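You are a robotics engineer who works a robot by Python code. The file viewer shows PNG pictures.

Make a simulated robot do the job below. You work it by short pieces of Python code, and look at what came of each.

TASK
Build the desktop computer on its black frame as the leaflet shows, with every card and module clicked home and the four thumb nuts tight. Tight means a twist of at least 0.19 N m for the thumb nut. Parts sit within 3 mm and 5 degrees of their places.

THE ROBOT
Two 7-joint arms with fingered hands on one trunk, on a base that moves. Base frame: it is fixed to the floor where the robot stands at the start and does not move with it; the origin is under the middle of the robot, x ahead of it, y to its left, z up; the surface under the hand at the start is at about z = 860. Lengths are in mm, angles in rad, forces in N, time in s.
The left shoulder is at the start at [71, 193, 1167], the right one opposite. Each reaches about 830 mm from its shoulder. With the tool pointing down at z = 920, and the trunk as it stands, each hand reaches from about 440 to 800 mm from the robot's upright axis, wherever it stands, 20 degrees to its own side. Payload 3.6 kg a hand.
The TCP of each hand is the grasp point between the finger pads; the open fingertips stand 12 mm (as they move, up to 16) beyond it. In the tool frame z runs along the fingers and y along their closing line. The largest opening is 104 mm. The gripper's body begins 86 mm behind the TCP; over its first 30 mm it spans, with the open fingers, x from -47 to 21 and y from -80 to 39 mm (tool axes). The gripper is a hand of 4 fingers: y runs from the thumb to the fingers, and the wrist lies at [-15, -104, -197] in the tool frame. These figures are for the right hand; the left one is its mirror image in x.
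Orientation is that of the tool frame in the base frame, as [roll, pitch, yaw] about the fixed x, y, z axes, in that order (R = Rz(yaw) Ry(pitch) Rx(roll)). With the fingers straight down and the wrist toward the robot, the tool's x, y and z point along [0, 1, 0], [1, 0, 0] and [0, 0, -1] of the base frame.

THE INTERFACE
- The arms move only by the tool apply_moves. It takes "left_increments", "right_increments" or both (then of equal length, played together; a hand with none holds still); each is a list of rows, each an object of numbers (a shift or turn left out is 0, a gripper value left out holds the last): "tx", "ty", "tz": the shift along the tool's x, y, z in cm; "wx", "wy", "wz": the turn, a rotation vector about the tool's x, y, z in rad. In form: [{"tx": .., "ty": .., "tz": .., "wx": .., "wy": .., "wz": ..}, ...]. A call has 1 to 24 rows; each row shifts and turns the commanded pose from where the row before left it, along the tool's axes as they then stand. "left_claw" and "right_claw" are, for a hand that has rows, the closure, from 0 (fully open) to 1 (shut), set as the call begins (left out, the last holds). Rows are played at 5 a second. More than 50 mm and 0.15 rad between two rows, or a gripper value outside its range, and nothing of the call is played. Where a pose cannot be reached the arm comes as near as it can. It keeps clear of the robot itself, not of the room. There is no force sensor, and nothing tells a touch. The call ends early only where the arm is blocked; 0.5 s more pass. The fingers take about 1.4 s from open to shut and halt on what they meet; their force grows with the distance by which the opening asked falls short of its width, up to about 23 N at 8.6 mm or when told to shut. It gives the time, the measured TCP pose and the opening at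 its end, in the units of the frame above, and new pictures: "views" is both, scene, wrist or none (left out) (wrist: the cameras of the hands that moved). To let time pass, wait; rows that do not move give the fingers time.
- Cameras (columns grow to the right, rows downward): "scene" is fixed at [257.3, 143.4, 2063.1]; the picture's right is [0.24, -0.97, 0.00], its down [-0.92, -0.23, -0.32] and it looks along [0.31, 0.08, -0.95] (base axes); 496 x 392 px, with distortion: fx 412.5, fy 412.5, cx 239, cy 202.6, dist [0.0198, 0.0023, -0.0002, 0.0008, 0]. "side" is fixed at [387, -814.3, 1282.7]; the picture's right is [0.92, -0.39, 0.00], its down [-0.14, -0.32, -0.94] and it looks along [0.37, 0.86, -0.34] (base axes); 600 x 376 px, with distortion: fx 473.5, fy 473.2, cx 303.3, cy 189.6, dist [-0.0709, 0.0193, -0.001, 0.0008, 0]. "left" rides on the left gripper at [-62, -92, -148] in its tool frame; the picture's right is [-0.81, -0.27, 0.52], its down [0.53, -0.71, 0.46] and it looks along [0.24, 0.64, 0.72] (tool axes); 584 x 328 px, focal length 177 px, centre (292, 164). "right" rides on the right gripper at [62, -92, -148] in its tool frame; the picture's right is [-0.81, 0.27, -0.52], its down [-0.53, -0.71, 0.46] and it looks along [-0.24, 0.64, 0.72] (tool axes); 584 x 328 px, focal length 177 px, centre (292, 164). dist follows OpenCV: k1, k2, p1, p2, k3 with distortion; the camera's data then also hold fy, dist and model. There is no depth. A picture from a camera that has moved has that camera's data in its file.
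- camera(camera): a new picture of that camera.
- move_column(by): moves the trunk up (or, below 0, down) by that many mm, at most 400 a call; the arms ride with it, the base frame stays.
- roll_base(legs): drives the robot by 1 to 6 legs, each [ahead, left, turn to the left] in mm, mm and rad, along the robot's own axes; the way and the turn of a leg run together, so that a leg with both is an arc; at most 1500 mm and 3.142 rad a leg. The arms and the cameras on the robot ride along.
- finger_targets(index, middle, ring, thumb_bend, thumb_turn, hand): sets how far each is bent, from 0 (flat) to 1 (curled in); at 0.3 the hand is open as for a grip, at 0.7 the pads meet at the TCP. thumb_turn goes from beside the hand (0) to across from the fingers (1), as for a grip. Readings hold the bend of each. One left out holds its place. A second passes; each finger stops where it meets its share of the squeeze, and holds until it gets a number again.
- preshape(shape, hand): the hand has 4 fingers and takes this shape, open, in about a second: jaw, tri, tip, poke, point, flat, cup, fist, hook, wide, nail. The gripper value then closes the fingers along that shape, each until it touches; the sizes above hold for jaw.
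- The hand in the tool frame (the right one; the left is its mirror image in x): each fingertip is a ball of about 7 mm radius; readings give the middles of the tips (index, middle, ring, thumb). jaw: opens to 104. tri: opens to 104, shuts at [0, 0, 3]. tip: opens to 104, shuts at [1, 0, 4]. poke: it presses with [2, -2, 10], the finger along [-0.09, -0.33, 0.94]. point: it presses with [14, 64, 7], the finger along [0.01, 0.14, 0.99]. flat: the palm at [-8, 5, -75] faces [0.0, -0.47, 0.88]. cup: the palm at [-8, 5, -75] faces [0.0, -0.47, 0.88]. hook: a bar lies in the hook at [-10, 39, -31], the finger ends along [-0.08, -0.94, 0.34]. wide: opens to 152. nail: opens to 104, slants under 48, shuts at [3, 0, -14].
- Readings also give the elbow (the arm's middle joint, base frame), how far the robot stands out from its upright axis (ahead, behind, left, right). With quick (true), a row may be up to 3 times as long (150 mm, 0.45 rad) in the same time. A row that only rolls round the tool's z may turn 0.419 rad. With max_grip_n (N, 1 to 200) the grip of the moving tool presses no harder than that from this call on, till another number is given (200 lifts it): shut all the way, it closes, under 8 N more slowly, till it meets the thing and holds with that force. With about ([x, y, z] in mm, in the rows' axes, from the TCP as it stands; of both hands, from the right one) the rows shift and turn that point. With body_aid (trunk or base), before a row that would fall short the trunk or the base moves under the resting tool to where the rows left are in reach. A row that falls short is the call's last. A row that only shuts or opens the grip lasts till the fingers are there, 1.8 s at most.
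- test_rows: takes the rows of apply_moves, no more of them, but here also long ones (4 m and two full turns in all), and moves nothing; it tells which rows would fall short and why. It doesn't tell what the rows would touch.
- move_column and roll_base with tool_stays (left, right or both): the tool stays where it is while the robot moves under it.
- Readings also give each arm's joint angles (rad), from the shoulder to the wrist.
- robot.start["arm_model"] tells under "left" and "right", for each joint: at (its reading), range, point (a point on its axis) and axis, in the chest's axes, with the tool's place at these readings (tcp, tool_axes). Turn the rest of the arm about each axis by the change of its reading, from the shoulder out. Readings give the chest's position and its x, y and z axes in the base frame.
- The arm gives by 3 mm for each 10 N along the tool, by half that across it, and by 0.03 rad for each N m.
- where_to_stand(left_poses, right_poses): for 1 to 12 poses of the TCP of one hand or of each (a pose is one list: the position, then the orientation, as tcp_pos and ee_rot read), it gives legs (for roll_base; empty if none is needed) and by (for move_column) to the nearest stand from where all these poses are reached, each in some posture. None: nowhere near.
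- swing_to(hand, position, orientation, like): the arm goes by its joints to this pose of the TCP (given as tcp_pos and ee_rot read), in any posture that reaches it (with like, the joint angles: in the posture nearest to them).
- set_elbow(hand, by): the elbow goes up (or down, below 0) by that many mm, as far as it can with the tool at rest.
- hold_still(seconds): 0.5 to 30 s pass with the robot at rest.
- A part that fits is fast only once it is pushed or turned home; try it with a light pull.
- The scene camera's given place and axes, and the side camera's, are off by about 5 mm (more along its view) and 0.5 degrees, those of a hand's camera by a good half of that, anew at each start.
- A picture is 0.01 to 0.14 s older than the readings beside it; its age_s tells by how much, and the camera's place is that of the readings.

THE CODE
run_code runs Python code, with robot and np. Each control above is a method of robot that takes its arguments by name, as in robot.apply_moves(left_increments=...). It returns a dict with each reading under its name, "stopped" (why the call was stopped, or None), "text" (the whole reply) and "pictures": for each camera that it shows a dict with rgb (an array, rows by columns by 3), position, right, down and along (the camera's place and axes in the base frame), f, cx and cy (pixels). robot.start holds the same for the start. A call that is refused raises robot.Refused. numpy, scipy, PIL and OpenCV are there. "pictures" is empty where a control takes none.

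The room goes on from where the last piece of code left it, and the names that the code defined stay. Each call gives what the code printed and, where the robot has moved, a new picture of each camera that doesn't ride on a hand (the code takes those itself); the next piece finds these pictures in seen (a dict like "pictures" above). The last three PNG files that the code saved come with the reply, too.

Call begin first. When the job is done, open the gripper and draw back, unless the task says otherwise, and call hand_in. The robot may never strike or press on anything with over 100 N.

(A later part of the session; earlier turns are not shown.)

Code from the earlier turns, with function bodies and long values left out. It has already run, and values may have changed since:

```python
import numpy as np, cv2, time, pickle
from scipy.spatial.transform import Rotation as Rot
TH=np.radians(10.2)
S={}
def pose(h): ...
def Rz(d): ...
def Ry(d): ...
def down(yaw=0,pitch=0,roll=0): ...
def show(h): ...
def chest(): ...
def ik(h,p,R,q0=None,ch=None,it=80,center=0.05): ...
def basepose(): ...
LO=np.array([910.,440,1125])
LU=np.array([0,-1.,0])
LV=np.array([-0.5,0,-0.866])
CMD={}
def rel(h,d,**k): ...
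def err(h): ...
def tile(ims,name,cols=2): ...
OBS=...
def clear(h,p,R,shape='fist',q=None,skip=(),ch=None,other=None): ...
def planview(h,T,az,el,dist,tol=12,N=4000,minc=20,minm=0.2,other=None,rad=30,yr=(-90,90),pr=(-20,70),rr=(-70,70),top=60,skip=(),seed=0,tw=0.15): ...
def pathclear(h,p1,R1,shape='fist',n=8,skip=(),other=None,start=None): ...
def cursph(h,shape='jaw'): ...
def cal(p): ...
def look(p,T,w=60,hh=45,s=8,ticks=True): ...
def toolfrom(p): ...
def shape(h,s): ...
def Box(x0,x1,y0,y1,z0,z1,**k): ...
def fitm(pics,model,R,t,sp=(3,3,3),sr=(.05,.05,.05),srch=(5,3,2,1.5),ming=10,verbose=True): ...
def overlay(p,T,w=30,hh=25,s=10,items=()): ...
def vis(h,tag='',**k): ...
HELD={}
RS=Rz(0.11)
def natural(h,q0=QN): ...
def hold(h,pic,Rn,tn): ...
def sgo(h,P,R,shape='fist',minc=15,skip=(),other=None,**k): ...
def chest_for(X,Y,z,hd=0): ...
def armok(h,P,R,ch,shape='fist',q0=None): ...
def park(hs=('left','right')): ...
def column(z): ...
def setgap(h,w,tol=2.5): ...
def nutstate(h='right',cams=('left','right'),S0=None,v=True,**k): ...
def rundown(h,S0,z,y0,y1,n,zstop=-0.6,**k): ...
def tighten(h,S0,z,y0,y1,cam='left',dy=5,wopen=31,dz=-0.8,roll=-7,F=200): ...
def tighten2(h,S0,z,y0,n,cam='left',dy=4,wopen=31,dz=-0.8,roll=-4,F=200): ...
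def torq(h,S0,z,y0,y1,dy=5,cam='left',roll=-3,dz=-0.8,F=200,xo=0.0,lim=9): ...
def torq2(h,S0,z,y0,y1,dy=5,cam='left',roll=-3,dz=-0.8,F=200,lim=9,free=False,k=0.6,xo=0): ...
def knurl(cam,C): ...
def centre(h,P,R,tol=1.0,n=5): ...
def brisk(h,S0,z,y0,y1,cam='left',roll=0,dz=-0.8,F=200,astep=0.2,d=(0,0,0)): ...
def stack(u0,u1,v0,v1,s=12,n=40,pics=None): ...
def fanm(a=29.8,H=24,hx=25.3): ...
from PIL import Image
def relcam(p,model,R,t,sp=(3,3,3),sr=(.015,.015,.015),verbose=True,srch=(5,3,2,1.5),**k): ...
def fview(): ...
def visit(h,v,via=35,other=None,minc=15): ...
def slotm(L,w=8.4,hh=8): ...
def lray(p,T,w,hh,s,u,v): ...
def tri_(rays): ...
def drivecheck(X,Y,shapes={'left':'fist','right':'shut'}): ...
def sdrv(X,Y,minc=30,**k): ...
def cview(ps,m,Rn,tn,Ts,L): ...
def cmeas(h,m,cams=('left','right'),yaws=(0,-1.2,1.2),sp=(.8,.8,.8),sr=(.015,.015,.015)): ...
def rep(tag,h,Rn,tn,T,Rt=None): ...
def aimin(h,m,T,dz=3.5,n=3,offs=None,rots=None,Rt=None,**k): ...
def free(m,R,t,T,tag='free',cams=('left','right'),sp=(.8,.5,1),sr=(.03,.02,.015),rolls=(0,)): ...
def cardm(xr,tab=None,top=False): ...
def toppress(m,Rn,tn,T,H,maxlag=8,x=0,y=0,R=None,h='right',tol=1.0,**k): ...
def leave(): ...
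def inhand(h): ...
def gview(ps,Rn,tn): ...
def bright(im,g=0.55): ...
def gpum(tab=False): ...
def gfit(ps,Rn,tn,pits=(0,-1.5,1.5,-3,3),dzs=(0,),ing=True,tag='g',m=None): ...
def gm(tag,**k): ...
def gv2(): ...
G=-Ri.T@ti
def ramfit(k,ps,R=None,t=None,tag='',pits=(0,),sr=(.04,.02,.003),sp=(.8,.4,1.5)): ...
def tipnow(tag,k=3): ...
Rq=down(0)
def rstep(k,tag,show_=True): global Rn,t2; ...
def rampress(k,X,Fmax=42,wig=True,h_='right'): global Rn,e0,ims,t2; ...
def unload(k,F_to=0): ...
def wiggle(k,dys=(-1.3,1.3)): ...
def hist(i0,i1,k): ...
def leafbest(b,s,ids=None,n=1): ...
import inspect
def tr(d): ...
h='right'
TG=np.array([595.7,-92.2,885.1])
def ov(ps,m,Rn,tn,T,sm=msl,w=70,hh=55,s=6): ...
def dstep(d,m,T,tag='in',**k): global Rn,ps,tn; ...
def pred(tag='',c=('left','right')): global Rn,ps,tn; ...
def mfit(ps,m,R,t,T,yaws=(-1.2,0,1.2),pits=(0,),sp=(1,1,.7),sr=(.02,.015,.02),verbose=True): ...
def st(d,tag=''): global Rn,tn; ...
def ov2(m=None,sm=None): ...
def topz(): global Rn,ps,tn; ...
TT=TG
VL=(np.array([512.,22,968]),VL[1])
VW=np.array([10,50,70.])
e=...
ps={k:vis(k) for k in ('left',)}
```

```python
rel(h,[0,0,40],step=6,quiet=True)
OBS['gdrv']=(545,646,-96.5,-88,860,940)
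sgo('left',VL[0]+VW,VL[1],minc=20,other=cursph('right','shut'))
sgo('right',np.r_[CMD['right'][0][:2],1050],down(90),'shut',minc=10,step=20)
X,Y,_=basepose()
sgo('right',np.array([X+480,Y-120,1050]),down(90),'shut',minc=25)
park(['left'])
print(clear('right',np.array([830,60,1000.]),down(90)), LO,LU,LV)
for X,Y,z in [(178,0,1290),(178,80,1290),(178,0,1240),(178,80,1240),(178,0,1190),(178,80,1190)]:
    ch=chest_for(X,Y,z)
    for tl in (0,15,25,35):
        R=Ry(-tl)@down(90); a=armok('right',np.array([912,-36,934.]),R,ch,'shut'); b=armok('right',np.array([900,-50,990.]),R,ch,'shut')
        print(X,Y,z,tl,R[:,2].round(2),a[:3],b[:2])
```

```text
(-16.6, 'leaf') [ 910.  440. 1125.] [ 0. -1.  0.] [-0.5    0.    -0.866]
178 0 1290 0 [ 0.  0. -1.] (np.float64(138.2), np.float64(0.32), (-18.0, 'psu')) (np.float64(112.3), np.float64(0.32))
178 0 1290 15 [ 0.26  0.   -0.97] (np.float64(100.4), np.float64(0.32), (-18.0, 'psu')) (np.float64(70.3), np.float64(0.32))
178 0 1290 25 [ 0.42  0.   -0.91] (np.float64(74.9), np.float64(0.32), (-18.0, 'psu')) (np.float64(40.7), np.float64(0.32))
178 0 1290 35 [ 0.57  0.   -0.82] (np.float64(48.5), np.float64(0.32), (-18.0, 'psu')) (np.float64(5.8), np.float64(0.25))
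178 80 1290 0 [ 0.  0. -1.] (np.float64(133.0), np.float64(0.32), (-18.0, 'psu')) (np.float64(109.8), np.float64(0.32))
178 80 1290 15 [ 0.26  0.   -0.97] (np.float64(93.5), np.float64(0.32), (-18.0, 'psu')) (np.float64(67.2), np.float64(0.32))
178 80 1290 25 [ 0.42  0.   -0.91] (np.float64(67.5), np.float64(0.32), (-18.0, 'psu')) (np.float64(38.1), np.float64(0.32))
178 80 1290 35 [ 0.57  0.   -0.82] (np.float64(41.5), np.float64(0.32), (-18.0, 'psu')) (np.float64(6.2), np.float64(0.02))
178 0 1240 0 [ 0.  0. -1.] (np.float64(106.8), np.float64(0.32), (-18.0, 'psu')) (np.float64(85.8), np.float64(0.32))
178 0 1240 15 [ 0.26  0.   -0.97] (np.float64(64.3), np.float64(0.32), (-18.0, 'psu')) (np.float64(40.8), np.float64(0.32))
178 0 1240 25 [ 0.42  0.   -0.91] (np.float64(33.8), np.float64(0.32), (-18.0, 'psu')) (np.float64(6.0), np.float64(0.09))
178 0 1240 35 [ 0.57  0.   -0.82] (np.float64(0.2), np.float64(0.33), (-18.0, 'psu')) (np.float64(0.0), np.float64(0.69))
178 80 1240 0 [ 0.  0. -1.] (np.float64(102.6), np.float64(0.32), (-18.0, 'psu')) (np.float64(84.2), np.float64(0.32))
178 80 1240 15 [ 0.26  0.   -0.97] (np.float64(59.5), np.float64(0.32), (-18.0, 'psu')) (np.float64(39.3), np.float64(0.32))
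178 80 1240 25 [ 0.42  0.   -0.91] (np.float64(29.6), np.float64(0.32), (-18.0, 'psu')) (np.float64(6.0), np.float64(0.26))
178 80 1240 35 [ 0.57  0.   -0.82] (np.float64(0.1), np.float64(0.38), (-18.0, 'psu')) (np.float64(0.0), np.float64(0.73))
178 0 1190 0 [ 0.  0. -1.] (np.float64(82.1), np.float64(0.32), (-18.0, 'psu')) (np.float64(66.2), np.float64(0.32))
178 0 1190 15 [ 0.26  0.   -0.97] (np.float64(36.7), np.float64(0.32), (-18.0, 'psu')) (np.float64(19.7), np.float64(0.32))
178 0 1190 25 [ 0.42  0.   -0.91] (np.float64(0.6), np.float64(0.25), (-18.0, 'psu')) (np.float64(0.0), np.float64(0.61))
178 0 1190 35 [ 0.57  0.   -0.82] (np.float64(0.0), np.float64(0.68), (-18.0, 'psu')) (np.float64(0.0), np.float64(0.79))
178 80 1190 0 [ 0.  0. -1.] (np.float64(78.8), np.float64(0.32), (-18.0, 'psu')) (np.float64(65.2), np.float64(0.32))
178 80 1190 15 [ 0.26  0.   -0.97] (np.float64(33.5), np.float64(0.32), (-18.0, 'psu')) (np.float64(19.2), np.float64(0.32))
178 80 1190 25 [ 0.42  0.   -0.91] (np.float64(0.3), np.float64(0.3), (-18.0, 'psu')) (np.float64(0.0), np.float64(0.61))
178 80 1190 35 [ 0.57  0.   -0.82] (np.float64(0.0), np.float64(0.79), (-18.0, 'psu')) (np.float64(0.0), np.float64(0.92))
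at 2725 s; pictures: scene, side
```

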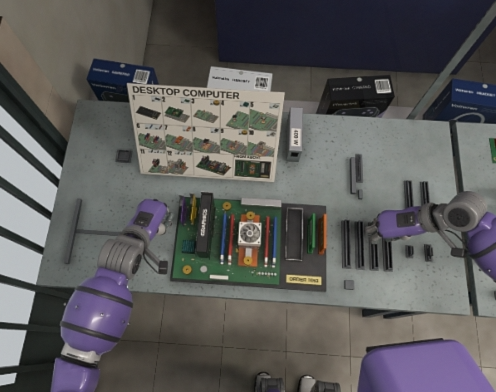

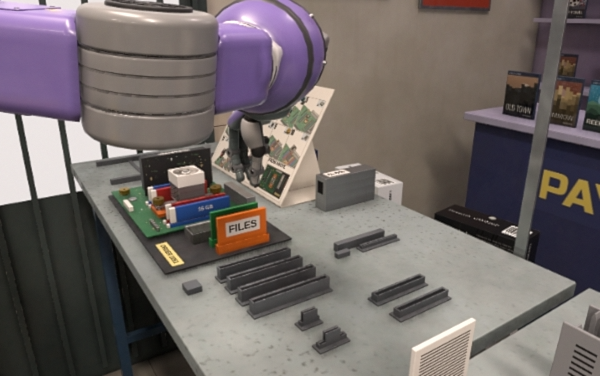

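```python
for Yb in (20,-60):
    ch=chest_for(178,Yb,1190); q=None
    for d in (0,20,40,50,60,70,80,90):
        R=Rz(d)@Ry(-33)@down(90); a=armok('right',np.array([770,-100,930.]),R,ch,'shut',q0=q); q=a[4]
        print(Yb,'tilted',d,a[:3],a[3],a[4])
    q=None
    for y in (90,45,0,-20,-30,-40,-50,-60):
        a=armok('right',np.array([770,-100,934.]),down(y),ch,'shut',q0=q); q=a[4]; print(Yb,'vert',y,a[:3],a[3],a[4])
```

```text
20 tilted 0 (np.float64(0.0), np.float64(0.81), (43.9, 'psu')) [ 456. -394. 1115.] [ 1.72  0.87 -1.36  1.71  1.51 -0.73 -1.03]
20 tilted 20 (np.float64(0.0), np.float64(0.94), (44.8, 'psu')) [ 468. -379. 1108.] [ 1.69  0.81 -1.28  1.48  1.92 -0.95 -1.67]
20 tilted 40 (np.float64(0.0), np.float64(0.71), (50.2, 'psu')) [ 495. -346. 1106.] [ 1.72  0.67 -1.24  1.19  2.08 -1.29 -2.11]
20 tilted 50 (np.float64(0.0), np.float64(0.53), (54.1, 'psu')) [ 511. -321. 1111.] [ 1.75  0.58 -1.24  1.    2.11 -1.47 -2.3 ]
20 tilted 60 (np.float64(0.0), np.float64(0.43), (55.2, 'table')) [ 532. -291. 1141.] [ 1.91  0.48 -1.56  0.78  2.35 -1.58 -2.57]
20 tilted 70 (np.float64(0.2), np.float64(0.2), (55.2, 'table')) [ 548. -237. 1142.] [ 1.92  0.3  -1.59  0.44  2.33 -1.8  -2.8 ]
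20 tilted 80 (np.float64(16.8), np.float64(0.11), (55.2, 'table')) [ 550. -229. 1144.] [ 1.92  0.28 -1.56  0.44  2.25 -1.9  -2.89]
20 tilted 90 (np.float64(20.7), np.float64(0.08), (55.2, 'table')) [ 552. -222. 1147.] [ 1.93  0.25 -1.55  0.44  2.19 -1.93 -2.9 ]
20 vert 90 (np.float64(0.0), np.float64(0.7), (35.0, 'psu')) [ 518. -316. 1130.] [ 1.83  0.57 -1.33  1.09  1.94 -1.3  -1.15]
20 vert 45 (np.float64(0.0), np.float64(0.94), (40.0, 'psu')) [ 485. -370. 1147.] [ 1.9   0.77 -1.51  1.57  1.46 -0.88  0.02]
20 vert 0 (np.float64(0.0), np.float64(0.76), (42.3, 'psu')) [ 500. -351. 1151.] [ 1.93  0.7  -1.57  1.76  0.88 -1.22  1.18]
20 vert -20 (np.float64(0.0), np.float64(0.53), (50.2, 'psu')) [ 516. -325. 1148.] [ 1.92  0.6  -1.57  1.72  0.82 -1.47  1.52]
20 vert -30 (np.float64(0.0), np.float64(0.45), (55.4, 'psu')) [ 525. -309. 1158.] [ 1.97  0.54 -1.62  1.68  0.85 -1.56  1.69]
20 vert -40 (np.float64(0.0), np.float64(0.45), (60.9, 'psu')) [ 535. -288. 1190.] [ 2.1   0.47 -1.8   1.61  0.99 -1.56  1.91]
20 vert -50 (np.float64(0.0), np.float64(0.45), (62.0, 'table')) [ 542. -264. 1214.] [ 2.19  0.38 -1.94  1.54  1.14 -1.56  2.08]
20 vert -60 (np.float64(0.0), np.float64(0.45), (61.7, 'frame')) [ 547. -238. 1231.] [ 2.25  0.29 -2.05  1.45  1.29 -1.56  2.21]
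-60 tilted 0 (np.float64(0.0), np.float64(0.81), (43.9, 'psu')) [ 494. -430. 1115.] [ 1.77  0.69 -1.44  1.7   1.31 -0.72 -0.75]
-60 tilted 20 (np.float64(0.0), np.float64(1.01), (44.8, 'psu')) [ 499. -421. 1111.] [ 1.75  0.66 -1.38  1.5   1.81 -0.85 -1.48]
-60 tilted 40 (np.float64(0.0), np.float64(0.82), (50.2, 'psu')) [ 516. -390. 1106.] [ 1.75  0.54 -1.3   1.22  2.04 -1.18 -1.98]
-60 tilted 50 (np.float64(0.0), np.float64(0.65), (54.1, 'psu')) [ 528. -365. 1110.] [ 1.77  0.46 -1.29  1.04  2.09 -1.36 -2.19]
-60 tilted 60 (np.float64(0.0), np.float64(0.46), (55.2, 'table')) [ 541. -332. 1117.] [ 1.8   0.34 -1.3   0.81  2.11 -1.55 -2.39]
-60 tilted 70 (np.float64(0.0), np.float64(0.3), (55.2, 'table')) [ 554. -279. 1141.] [ 1.92  0.18 -1.59  0.47  2.35 -1.7  -2.7 ]
-60 tilted 80 (np.float64(14.8), np.float64(0.2), (55.2, 'table')) [ 555. -274. 1144.] [ 1.93  0.16 -1.59  0.47  2.31 -1.79 -2.8 ]
-60 tilted 90 (np.float64(30.3), np.float64(0.12), (55.2, 'table')) [ 555. -267. 1147.] [ 1.93  0.14 -1.57  0.47  2.25 -1.88 -2.88]
-60 vert 90 (np.float64(0.0), np.float64(0.78), (35.0, 'psu')) [ 536. -353. 1129.] [ 1.85  0.42 -1.36  1.08  1.89 -1.23 -1.02]
-60 vert 45 (np.float64(0.0), np.float64(0.97), (40.0, 'psu')) [ 518. -403. 1152.] [ 1.94  0.59 -1.58  1.55  1.35 -0.87  0.23]
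-60 vert 0 (np.float64(0.0), np.float64(0.72), (42.3, 'psu')) [ 533. -371. 1156.] [ 1.96  0.48 -1.62  1.67  0.87 -1.29  1.31]
-60 vert -20 (np.float64(0.0), np.float64(0.48), (50.2, 'psu')) [ 544. -340. 1153.] [ 1.95  0.37 -1.61  1.6   0.84 -1.52  1.62]
-60 vert -30 (np.float64(0.0), np.float64(0.45), (55.4, 'psu')) [ 550. -320. 1175.] [ 2.04  0.31 -1.72  1.54  0.94 -1.56  1.81]
-60 vert -40 (np.float64(0.0), np.float64(0.45), (60.9, 'psu')) [ 554. -295. 1201.] [ 2.14  0.23 -1.86  1.46  1.09 -1.56  1.99]
-60 vert -50 (np.float64(0.0), np.float64(0.45), (62.0, 'table')) [ 555. -269. 1220.] [ 2.2   0.14 -1.98  1.37  1.25 -1.56  2.13]
-60 vert -60 (np.float64(0.0), np.float64(0.45), (61.7, 'frame')) [ 553. -242. 1232.] [ 2.25  0.05 -2.08  1.26  1.41 -1.56  2.24]
at 2725 s; pictures: none, as the robot has not moved
```

```python
X,Y,_=basepose()
sgo('right',np.array([X+520,Y-130,1070]),down(70,10),'shut',minc=25)
show('left'); show('right')
sdrv(174,15)
for hh_ in ('left','right'):
    print(hh_,armok(hh_,CMD[hh_][0],CMD[hh_][1],chest_for(174,15,1190),'fist')[:4])
```

```text
left pos [ 554.   306.  1077.9] ypr [-10.1  10.1   0.1] w 0.1 q [0.651, 1.531, -0.461, 1.773, 1.475, -0.698, 0.065] elb [ 136.  375. 1269.] t 2726.5
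right pos [ 594.9 -254.4 1070. ] ypr [70.  10.2 -0.1] w 14.4 q [1.613, 0.902, -1.382, 1.581, 1.946, -0.918, -0.719] elb [ 317. -546. 1243.] t 2726.5
drive clear [(113.9, 'gpuin'), (121.6, 'odrv')]
base [172.6  12.5  -0.3]
left (np.float64(0.0), np.float64(0.64), (167.8, 'wall'), array([ 237.,  505., 1279.]))
right (np.float64(0.0), np.float64(0.76), (148.4, 'gdrv'), array([ 438., -421., 1175.]))
at 2729 s; pictures: scene, side
```

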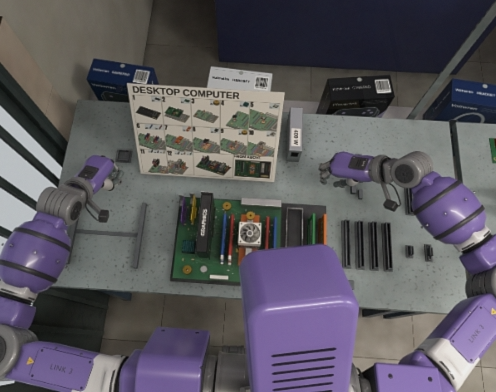

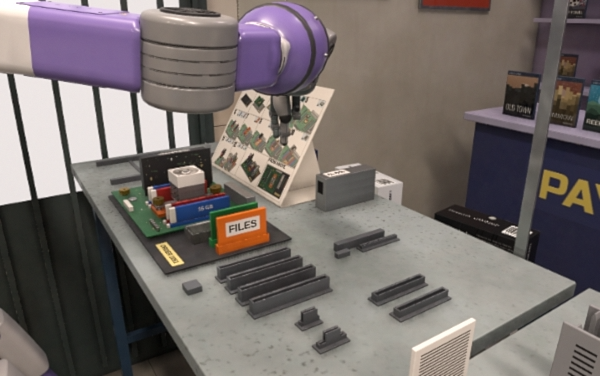

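```python
column(1190); show('left'); show('right')
for hh_ in ('left','right'): print(hh_,clear(hh_,*pose(hh_)[:2],'fist'))
shape('right','fist')
PV=[]
for T_,az,el,d in [([900,-30,920.],190,35,(150,260)),([905,-30,915.],235,30,(150,260)),([910,-30,930.],200,65,(130,240))]:
    try:
        v=planview('right',np.array(T_),az,el,d,rad=90,minc=35)
        PV.append(visit('right',v))
    except Exception as e: print(az,el,repr(e))
tile([look(p,[905,-25,915],110,85,4) for p in PV],'a.png',2)
```

```text
chest [ 222.   17. 1188.]
left pos [ 656.5  445.2 1078.2] ypr [-10.5  10.1   0.2] w 0.1 q [0.88, 1.861, -0.394, 1.88, 1.822, -0.693, 0.012] elb [ 233.  513. 1262.] t 2731.7
right pos [ 692.2 -114.  1071.8] ypr [69.6 10.2 -0.2] w 14.4 q [1.965, 0.977, -1.246, 1.749, 1.941, -1.089, -0.499] elb [ 433. -419. 1173.] t 2731.7
left (178.3, 'leaf')
right (149.2, 'gdrv')
view right res 1.43 [ 953.  -67. 1009.] [ 50.   38.6 -42.4] q [ 1.49  0.4  -0.95  1.25  0.01 -0.41  0.38] clear (36.4, 'leaf')
n 6 [ 769.  -63. 1000.]
view right res 1.17 [ 976. -124.  964.] [ 52.7  33.7 -26. ] q [ 2.03  0.41 -2.12  0.77  0.79  0.28  0.71] clear (45.6, 'psu')
n 29 [ 797. -160.  994.]
view right res 1.29 [987. -85. 984.] [ 27.5  13.9 -14.3] q [ 2.06  0.01 -2.14  0.25 -0.95  0.54  2.77] clear (52.5, 'psu')
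n 19 [ 833.  -55. 1082.]
at 2739 s; pictures: scene, side, a.png
```

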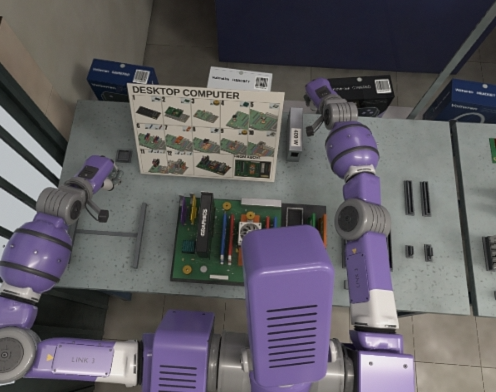

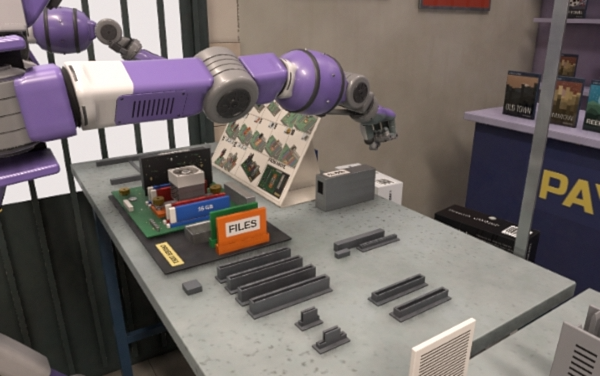

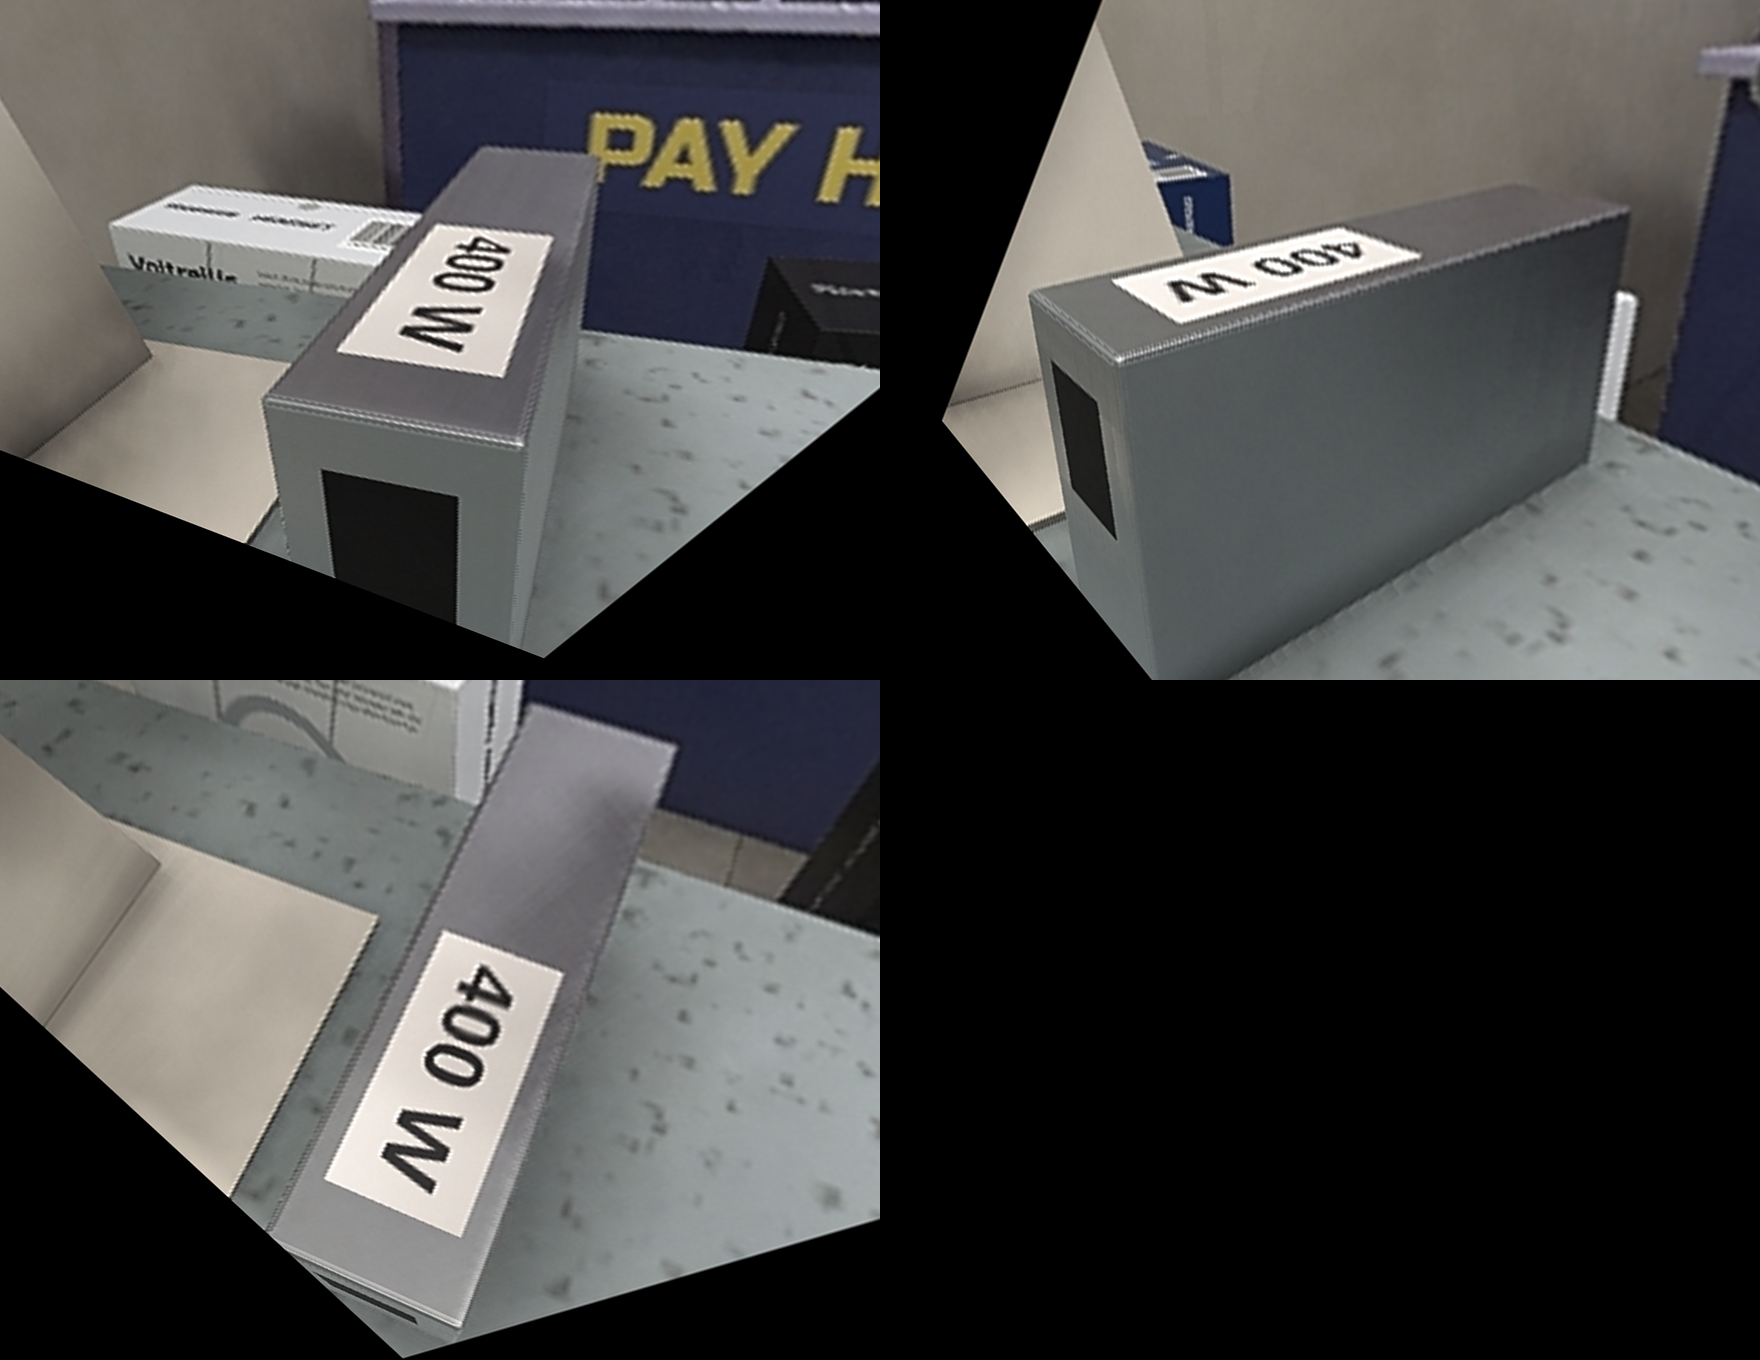

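```python
T0=[905,-25,915]
def tr(d): return tri_([lray(PV[i],T0,110,85,4,u,v) for i,(u,v) in d.items()])
C={'FL':{0:(264,399),1:(150,291),2:(267,552)},'FR':{0:(522,443),1:(240,360),2:(461,648)},'RL':{0:(480,147),1:(638,182),2:(533,24)},'RR':{0:(600,156),1:(750,210),2:(677,66)}}
for k,d in C.items(): print(k,tr(d))
mP=[Box(-75,75,-20,20,0,80)]
RP,tP=fitm(PV,mP,np.eye(3),np.array([915,-36,860.]),sp=(3,3,.7),sr=(.004,.004,.04))
tile([overlay(p,[905,-25,915],110,85,4,[(mP,RP,tP)]) for p in PV],'a.png',2)
print([j['range'] for j in robot.start['arm_model']['right']['joints']] if 'joints' in robot.start['arm_model']['right'] else robot.start['arm_model']['right'].keys())
q=np.array(S['right_joints']) if 'right_joints' in S else None
print([k for k in S if 'right' in k])
```

```text
FL (array([840.3, -16. , 940.6]), np.float64(1.1))
FR (array([839.8, -55.7, 941. ]), np.float64(0.6))
RL (array([988.7, -16.3, 941.1]), np.float64(0.9))
RR (array([987.9, -55.4, 941.1]), np.float64(0.5))
fit [914.28 -35.66 860.85] rot [-0.  0.  0.] n [418, 433, 259] inl 0.64
dict_keys(['at', 'range', 'point', 'axis', 'slides', 'tcp', 'tool_axes'])
['right_tcp_pos', 'right_ee_rot', 'right_width', 'right_shape', 'right_bend', 'right_fingertips', 'right_joint angles', 'right_elbow', "right joints allow a turn about the tool's z of"]
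at 2739 s; pictures: a.png
```

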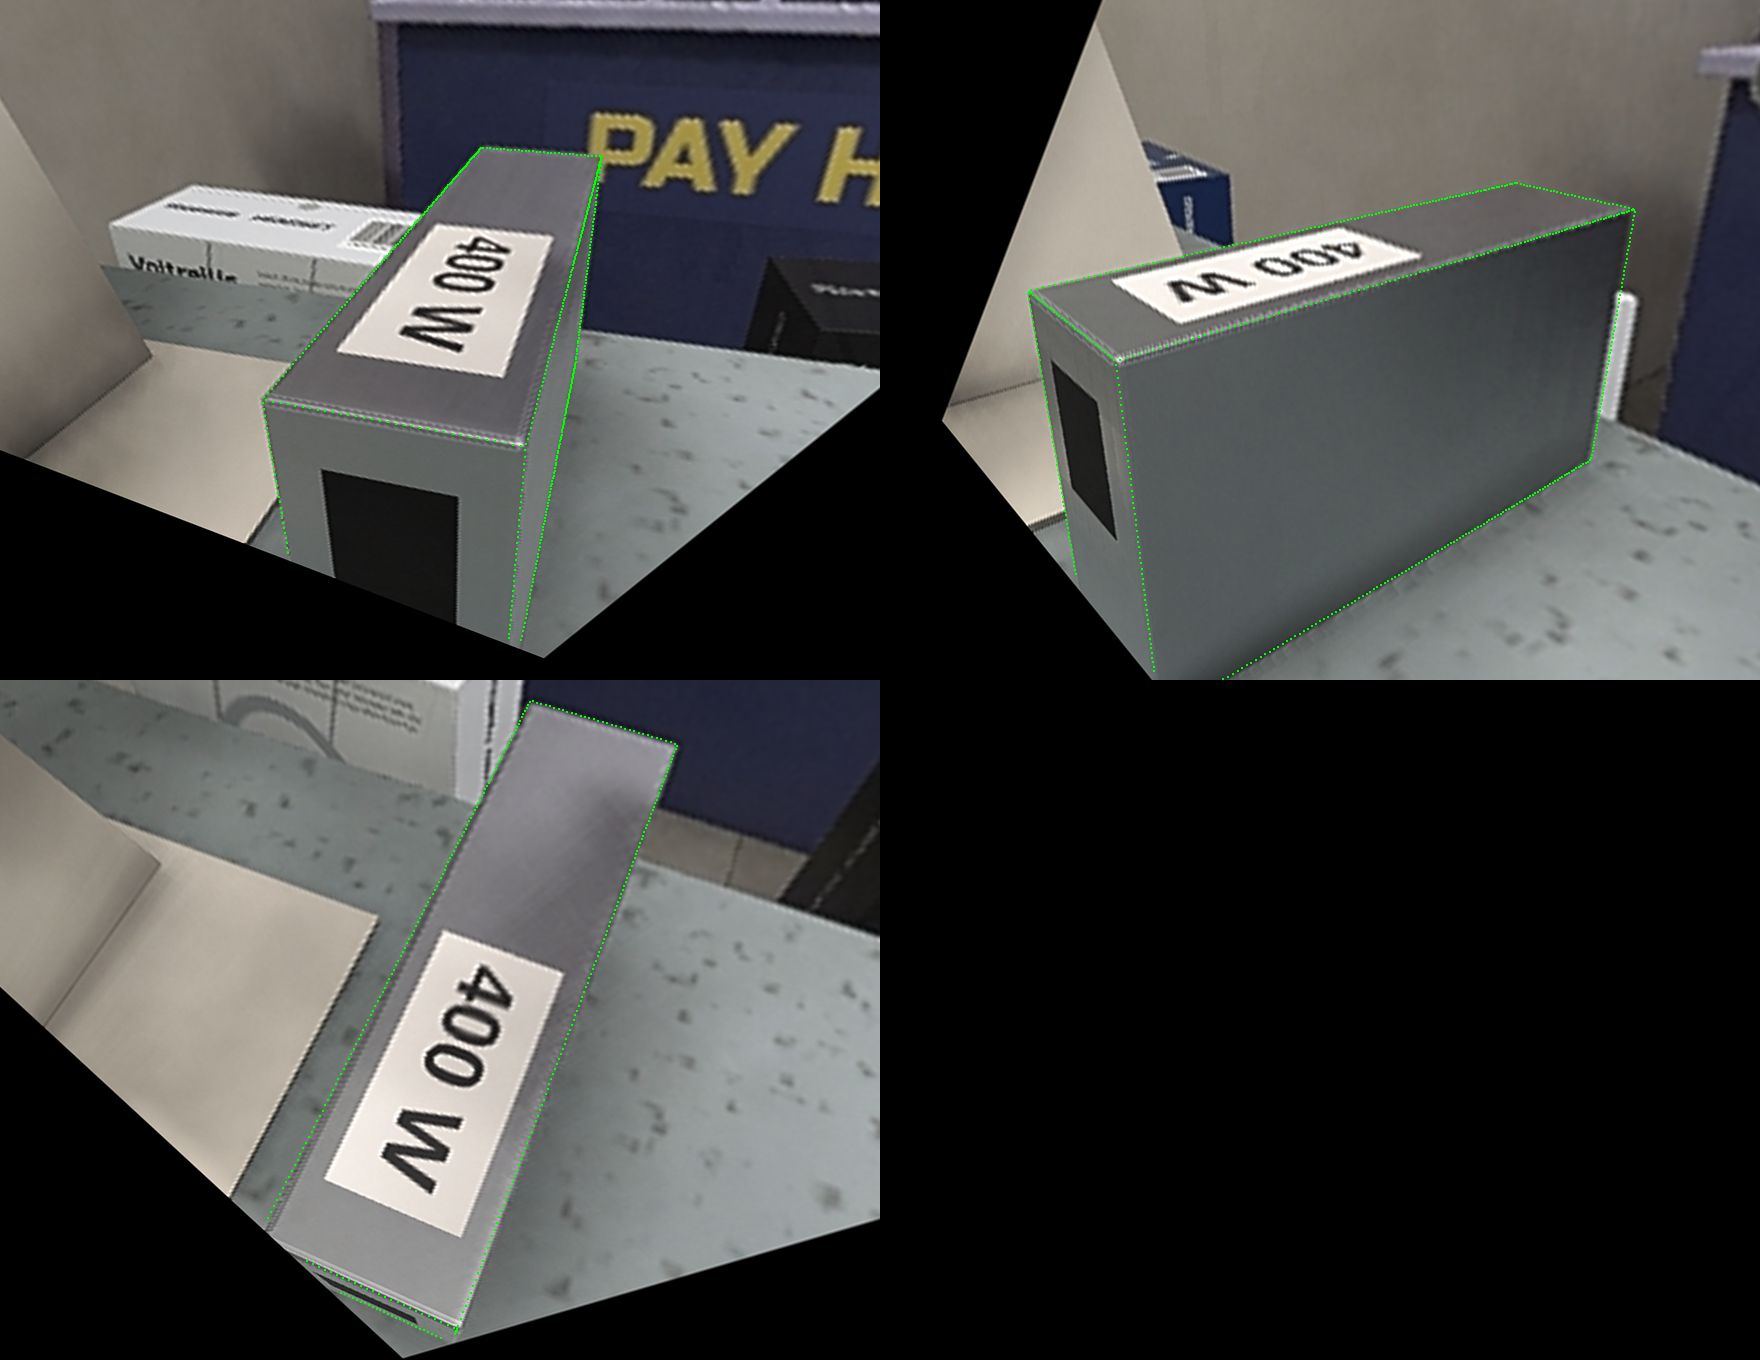

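```python
h='right'
for i in (1,0):
    P,R=PV[i]['tool']; P=P+[-25,-30,20]
    print(pathclear(h,P,R)); sgo(h,P,R,minc=25); show(h)
RT=Ry(-35)@down(90)
print(pathclear(h,np.array([870,-110,1030.]),RT))
sgo(h,np.array([870,-110,1030.]),RT,minc=25); show(h)
```

```text
((53.2, 'psu'), np.float64(0.11), np.float64(0.3))
right pos [ 949.4 -155.   984.6] ypr [ 53.2  33.9 -26.4] w 0.2 q [1.82, 0.641, -1.464, 1.023, -0.834, 0.22, 1.84] elb [ 500. -340. 1116.] t 2740.5
((66.2, 'leaf'), np.float64(0.45), np.float64(0.0))
right pos [ 928.8  -97.1 1029.6] ypr [ 50.3  38.3 -42.3] w 0.2 q [2.243, 0.55, -2.18, 1.442, -0.374, -0.588, 1.773] elb [ 515. -319. 1210.] t 2741.8
((67.5, 'leaf'), np.float64(0.0), np.float64(1937.5))
Traceback (most recent call last):
  File "code386", line 7, in <module>
    sgo(h,np.array([870,-110,1030.]),RT,minc=25); show(h)
    ~~~^^^^^^^^^^^^^^^^^^^^^^^^^^^^^^^^^^^^^^^^^
  File "code165", line 4, in sgo
    if c[0][0]<minc or c[2]>1.0 or c[1]<0.08: raise RuntimeError(('no way',h,c))
                                              ^^^^^^^^^^^^^^^^^^^^^^^^^^^^^^^^^^
RuntimeError: ('no way', 'right', ((67.5, 'leaf'), np.float64(0.0), np.float64(1937.5)))
at 2742 s; pictures: scene, side
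```

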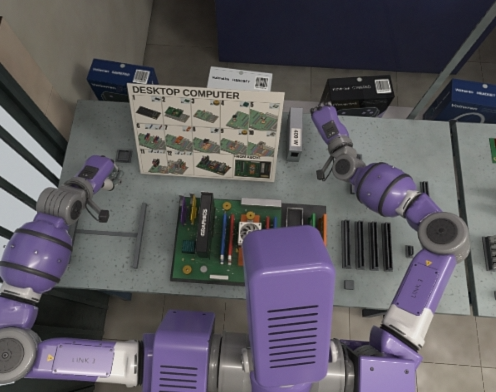

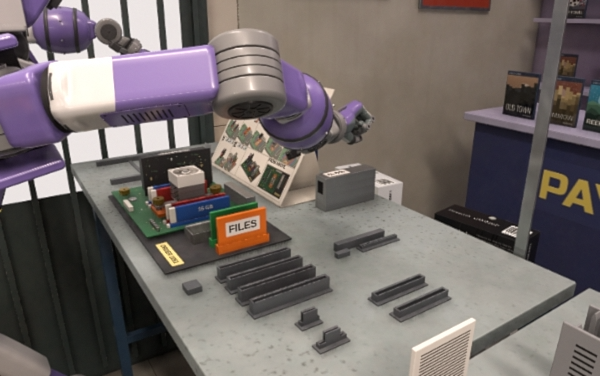

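```python
for P,R in [([800,-130,1040.],down(25,10)),([780,-120,1040.],down(70,5)),([850,-110,1030.],RT)]:
    P=np.array(P); print(pathclear(h,P,R)); sgo(h,P,R,minc=25); show(h)
shape(h,'tri'); setgap(h,60)
print(S['right_fingertips'])
G=np.array([914.5,-35.8,927.5])-RT@np.array([0,0,3.5])
print(G,[armok(h,G+d,RT,chest(),'shut')[:3] for d in ([0,0,0],[0,0,40],[-20,0,60])])
print([clear(h,G+d,RT,'shut',skip=('psu',)) for d in ([0,0,0],[0,0,40],[-20,0,60])])
```

```text
((70.9, 'leaf'), np.float64(0.0), np.float64(1983.3))
Traceback (most recent call last):
  File "code387", line 2, in <module>
    P=np.array(P); print(pathclear(h,P,R)); sgo(h,P,R,minc=25); show(h)
                                            ~~~^^^^^^^^^^^^^^^
  File "code165", line 4, in sgo
    if c[0][0]<minc or c[2]>1.0 or c[1]<0.08: raise RuntimeError(('no way',h,c))
                                              ^^^^^^^^^^^^^^^^^^^^^^^^^^^^^^^^^^
RuntimeError: ('no way', 'right', ((70.9, 'leaf'), np.float64(0.0), np.float64(1983.3)))
at 2742 s; pictures: none, as the robot has not moved
```

```python
print(robot.start['arm_model']['right']['range'], S['right_joint angles'])
print(armok(h,*pose(h)[:2],chest(),'fist',q0=np.array(S['right_joint angles'])))
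print(armok(h,np.array([800,-130,1040.]),down(25,10),chest(),'fist'))
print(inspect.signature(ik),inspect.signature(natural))
P0,R0=CMD[h]
from scipy.spatial.transform import Slerp
sl=Slerp([0,1],Rot.from_matrix([R0,down(25,10)])); q=np.array(S['right_joint angles'])
for s_ in np.linspace(0,1,9):
    a=armok(h,P0+(np.array([800,-130,1040.])-P0)*s_,sl(s_).as_matrix(),chest(),'fist',q0=q); q=a[4]; print(round(s_,2),a)
```

```text
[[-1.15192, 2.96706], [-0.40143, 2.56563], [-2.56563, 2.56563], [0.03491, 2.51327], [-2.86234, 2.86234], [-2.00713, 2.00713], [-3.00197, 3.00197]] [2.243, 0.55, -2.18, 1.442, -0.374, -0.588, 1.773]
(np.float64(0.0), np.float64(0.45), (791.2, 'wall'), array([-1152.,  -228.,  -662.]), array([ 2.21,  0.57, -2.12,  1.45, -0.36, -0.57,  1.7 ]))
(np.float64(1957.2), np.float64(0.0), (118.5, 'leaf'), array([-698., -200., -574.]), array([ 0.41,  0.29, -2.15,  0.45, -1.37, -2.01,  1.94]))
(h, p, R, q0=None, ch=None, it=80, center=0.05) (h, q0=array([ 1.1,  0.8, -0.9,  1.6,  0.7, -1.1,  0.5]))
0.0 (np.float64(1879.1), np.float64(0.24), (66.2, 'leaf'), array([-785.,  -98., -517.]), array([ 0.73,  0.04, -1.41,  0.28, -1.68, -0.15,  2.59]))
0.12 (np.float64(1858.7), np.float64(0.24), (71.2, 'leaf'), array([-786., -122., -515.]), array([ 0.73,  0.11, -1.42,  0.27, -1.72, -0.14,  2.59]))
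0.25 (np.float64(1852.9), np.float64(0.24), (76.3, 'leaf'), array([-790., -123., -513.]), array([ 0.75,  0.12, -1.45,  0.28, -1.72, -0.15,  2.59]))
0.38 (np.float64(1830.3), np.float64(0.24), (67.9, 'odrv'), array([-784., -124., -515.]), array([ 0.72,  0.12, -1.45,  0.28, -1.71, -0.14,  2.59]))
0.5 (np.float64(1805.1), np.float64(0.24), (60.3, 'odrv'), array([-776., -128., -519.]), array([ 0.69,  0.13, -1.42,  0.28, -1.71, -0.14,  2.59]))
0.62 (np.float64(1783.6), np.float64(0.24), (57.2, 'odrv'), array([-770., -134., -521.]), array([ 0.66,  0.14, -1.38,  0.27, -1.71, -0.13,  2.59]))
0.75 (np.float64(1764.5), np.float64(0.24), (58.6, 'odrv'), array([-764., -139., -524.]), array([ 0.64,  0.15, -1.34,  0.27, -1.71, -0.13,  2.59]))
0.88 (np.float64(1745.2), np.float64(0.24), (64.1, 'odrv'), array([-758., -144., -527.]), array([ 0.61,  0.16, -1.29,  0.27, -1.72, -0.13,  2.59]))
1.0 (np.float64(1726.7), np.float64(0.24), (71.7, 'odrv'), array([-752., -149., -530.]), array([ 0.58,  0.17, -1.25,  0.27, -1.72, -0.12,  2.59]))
at 2742 s; pictures: none, as the robot has not moved
```

```python
import dis, types
mine=set('ids L a b c Rl pA pB pC pr v pb BV T0 tr C msl DS R_ t_ mbay Rb tb X Y z ch BAY DV p mD mDu DP Rn tn R2 t2_ TO TG Ri ti Rc VL oth ov TOa offs rots pc ps dstep e rv P R Rt B pred TT mfit st ov2 topz d VW q PV mP RP tP RT sl P0 R0 i k f y tl Yb hh_ T_ az el G r s_ pp'.split())
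def gl(co):
    s={i.argval for i in dis.get_instructions(co) if i.opname=='LOAD_GLOBAL'}
    for c_ in co.co_consts:
        if isinstance(c_,types.CodeType): s|=gl(c_)
    return s
for n_,f_ in list(globals().items()):
    if isinstance(f_,types.FunctionType) and f_.__globals__ is globals():
        u_=gl(f_.__code__)&mine
        if u_: print(n_,u_)
print(gl(pose.__code__),gl(chest.__code__),gl(basepose.__code__))
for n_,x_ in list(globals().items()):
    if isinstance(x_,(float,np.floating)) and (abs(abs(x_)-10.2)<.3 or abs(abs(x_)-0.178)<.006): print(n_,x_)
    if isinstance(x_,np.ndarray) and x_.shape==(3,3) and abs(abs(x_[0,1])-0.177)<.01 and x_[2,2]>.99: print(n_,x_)
```

```text
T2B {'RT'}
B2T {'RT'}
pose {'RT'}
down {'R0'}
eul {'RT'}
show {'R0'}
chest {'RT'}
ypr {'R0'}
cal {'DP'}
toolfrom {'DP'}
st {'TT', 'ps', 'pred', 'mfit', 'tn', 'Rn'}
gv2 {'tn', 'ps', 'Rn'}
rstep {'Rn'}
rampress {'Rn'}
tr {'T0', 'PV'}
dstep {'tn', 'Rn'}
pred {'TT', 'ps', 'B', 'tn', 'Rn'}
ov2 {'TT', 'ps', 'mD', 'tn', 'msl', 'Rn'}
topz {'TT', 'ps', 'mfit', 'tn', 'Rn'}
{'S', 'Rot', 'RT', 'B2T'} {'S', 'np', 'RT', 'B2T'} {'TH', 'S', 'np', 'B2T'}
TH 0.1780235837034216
at 2742 s; pictures: none, as the robot has not moved
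```

```python
R0=np.array([[0.,1,0],[1,0,0],[0,0,-1]])
for sg in (1,-1):
    RT=Rz(sg*10.2); print(sg,pose('right')[0].round(1))
    if np.linalg.norm(pose('right')[0]-[928.8,-97.1,1029.6])<1: SG=sg
RT=Rot.from_euler('z',SG*TH).as_matrix(); show('right'); show('left'); print(chest()[0],basepose(), np.abs(Rq-down(0)).max())
dis.dis(cal); dis.dis(toolfrom)
```

```text
1 [ 928.8  -97.1 1029.6]
-1 [ 904.4  232.7 1029.6]
right pos [ 928.8  -97.1 1029.6] ypr [ 50.3  38.3 -42.3] w 0.2 q [2.243, 0.55, -2.18, 1.442, -0.374, -0.588, 1.773] elb [ 515. -319. 1210.] t 2741.8
left pos [ 656.7  445.8 1076.8] ypr [-10.5  10.1   0.2] w 0.1 q [0.888, 1.866, -0.389, 1.876, 1.833, -0.7, 0.007] elb [ 236.  510. 1260.] t 2741.8
[ 223.46743801   17.70717795 1184.4       ] (np.float64(172.7803753250128), np.float64(12.70401127784825), np.float64(-0.3451259237498413)) 0.0
  4           RESUME                   0

  5           LOAD_CONST               1 ('calib')
              LOAD_FAST                0 (p)
              CONTAINS_OP              0
              POP_JUMP_IF_FALSE        2 (to L1)
              LOAD_FAST                0 (p)
              RETURN_VALUE

  6   L1:     LOAD_GLOBAL              1 (shiftcam + NULL)
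              LOAD_FAST                0 (p)
              LOAD_GLOBAL              2 (HE)
              LOAD_FAST                0 (p)
              LOAD_CONST               2 ('h')
              BINARY_SUBSCR
              BINARY_SUBSCR
              LOAD_GLOBAL              4 (DP)
              LOAD_ATTR                7 (get + NULL|self)
              LOAD_FAST                0 (p)
              LOAD_CONST               3 ('id')
              BINARY_SUBSCR
              LOAD_GLOBAL              8 (np)
              LOAD_ATTR               11 (zeros + NULL|self)
              LOAD_CONST               4 (6)
              CALL                     1
              CALL                     2
              BINARY_OP                0 (+)
              CALL                     2
              STORE_FAST               1 (q)
              LOAD_CONST               5 (1)
              LOAD_FAST                1 (q)
              LOAD_CONST               1 ('calib')
              STORE_SUBSCR
              LOAD_FAST                1 (q)
              RETURN_VALUE
 54           RESUME                   0

 56           LOAD_FAST                0 (p)
              LOAD_CONST               1 ('id')
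              BINARY_SUBSCR
              LOAD_GLOBAL              0 (DP)
              CONTAINS_OP              1
              POP_JUMP_IF_FALSE       21 (to L1)
              LOAD_GLOBAL              3 (cal + NULL)
              LOAD_GLOBAL              4 (PICS)
              LOAD_FAST                0 (p)
              LOAD_CONST               1 ('id')
              BINARY_SUBSCR
              BINARY_SUBSCR
              CALL                     1
              JUMP_FORWARD            31 (to L2)
      L1:     LOAD_GLOBAL              7 (shiftcam + NULL)
              LOAD_GLOBAL              4 (PICS)
              LOAD_FAST                0 (p)
              LOAD_CONST               1 ('id')
              BINARY_SUBSCR
              BINARY_SUBSCR
              LOAD_GLOBAL              8 (HE)
              LOAD_FAST                0 (p)
              LOAD_CONST               2 ('h')
              BINARY_SUBSCR
              BINARY_SUBSCR
              CALL                     2
      L2:     STORE_FAST_LOAD_FAST    16 (p0, p)
              LOAD_CONST               3 ('pose')
              BINARY_SUBSCR
              UNPACK_SEQUENCE          2
              STORE_FAST_STORE_FAST   35 (P, R)

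 57           LOAD_GLOBAL             11 (camR + NULL)
              LOAD_FAST                0 (p)
              CALL                     1
              LOAD_ATTR               12 (T)
              LOAD_GLOBAL             11 (camR + NULL)
              LOAD_FAST                1 (p0)
              CALL                     1
              BINARY_OP                4 (@)
              STORE_FAST_LOAD_FAST    64 (D, p)
              LOAD_CONST               4 ('position')
              BINARY_SUBSCR
              LOAD_FAST_LOAD_FAST     66 (D, P)
              LOAD_FAST                1 (p0)
              LOAD_CONST               4 ('position')
              BINARY_SUBSCR
              BINARY_OP               10 (-)
              BINARY_OP                4 (@)
              BINARY_OP                0 (+)
              LOAD_FAST_LOAD_FAST     67 (D, R)
              BINARY_OP                4 (@)
              BUILD_TUPLE              2
              RETURN_VALUE
at 2742 s; pictures: none, as the robot has not moved
```

```python
DP={}
RTILT=Ry(-35)@down(90)
for P_,R_ in [([830,-120,1040.],down(45,15)),([850,-110,1030.],RTILT)]:
    P_=np.array(P_); print(pathclear(h,P_,R_)); sgo(h,P_,R_,minc=25); show(h)
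shape(h,'tri'); setgap(h,60)
print(S['right_fingertips'])
GP=np.array([914.5,-35.8,927.5])-RTILT@np.array([0,0,3.5])
print(GP,[armok(h,GP+d_,RTILT,chest(),'shut')[:3] for d_ in ([0,0,0],[0,0,40],[-20,0,60])])
print([clear(h,GP+d_,RTILT,'shut',skip=('psu',)) for d_ in ([0,0,0],[0,0,40],[-20,0,60])])
```

```text
((69.9, 'leaf'), np.float64(0.44), np.float64(0.0))
right pos [ 829.9 -120.7 1038.9] ypr [45.  14.9  0.1] w 0.2 q [2.642, 0.552, -2.553, 1.389, -0.028, 0.377, 2.08] elb [ 483. -327. 1310.] t 2743.7
((86.9, 'psu'), np.float64(0.45), np.float64(0.0))
right pos [ 848.9 -109.6 1029. ] ypr [ 90.2  -0.1 -35.1] w 0.2 q [2.442, 0.618, -2.18, 1.319, -0.604, 0.555, 1.541] elb [ 494. -339. 1263.] t 2745.6
gap 60.8 59.4; [[9.2, 37.0, 4.5], [-8.9, 36.5, 4.1], [-25.9, -7.0, -54.9], [-0.1, -37.8, 2.9]]
[912.49248247 -35.8        930.36703216] [(np.float64(0.0), np.float64(0.55), (-18.2, 'psu')), (np.float64(0.0), np.float64(0.52), (4.8, 'leaf')), (np.float64(0.0), np.float64(0.46), (4.8, 'leaf'))]
[(4.8, 'leaf'), (4.8, 'leaf'), (4.8, 'leaf')]
at 2749 s; pictures: scene, side
```

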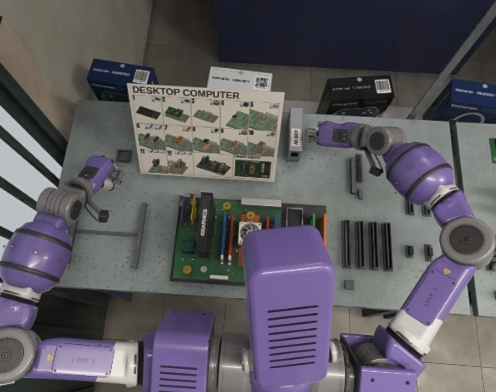

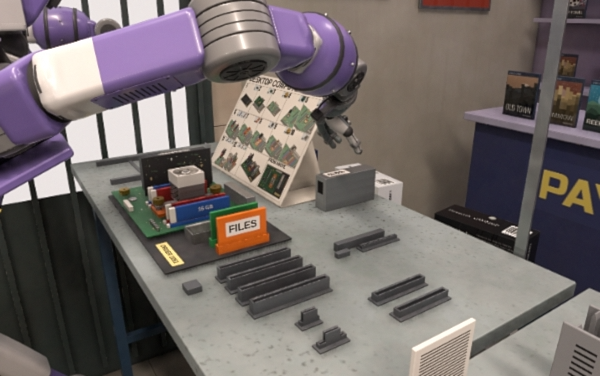

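```python
sgo(h,GP+[0,-30,45],RTILT,'shut',minc=10,step=20)
sgo(h,GP+[0,-14,32],RTILT,'shut',minc=5,step=10); show(h)
p=vis(h); print(p['n'],p['tool'][0]-GP)
RP,tP=fitm([p],mP,RP,tP,sp=(2,2,.5),sr=(.004,.004,.02))
Rleaf=np.array([LU,LV,np.cross(LU,LV)]).T
tile([overlay(p,[900,-25,940],130,110,3,[(mP,RP,tP),([Box(0,420,0,300,-1,1)],Rleaf,LO)]),Image.fromarray(p['rgb']).resize((1022,574))],'a.png',2)
```

```text
right pos [912.8 -52.1 963.2] ypr [ 90.1   0.  -35.2] w 59.4 q [2.15, 0.318, -2.042, 0.82, -0.543, 0.63, 1.393] elb [ 547. -253. 1191.] t 2751.2
79 [  0.155439   -15.8887518   32.27892277]
fit [913.75 -35.8  860.9 ] rot [ 0.2  0.1 -0.2] n [398] inl 0.95
at 2751 s; pictures: scene, side
```

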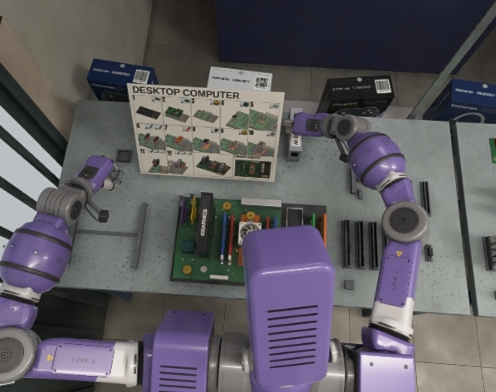

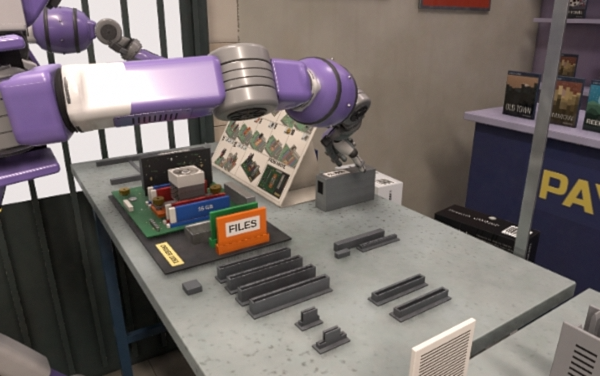

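```python
overlay(p,[900,-25,940],140,120,4,[(mP,RP,tP),([Box(0,420,0,300,-1,1)],Rleaf,LO)]).save('a.png')
Image.fromarray(seen['scene']['rgb'][90:170,250:370]).resize((960,640),Image.LANCZOS).save('b.png')
```

```text
at 2751 s; pictures: a.png, b.png
```

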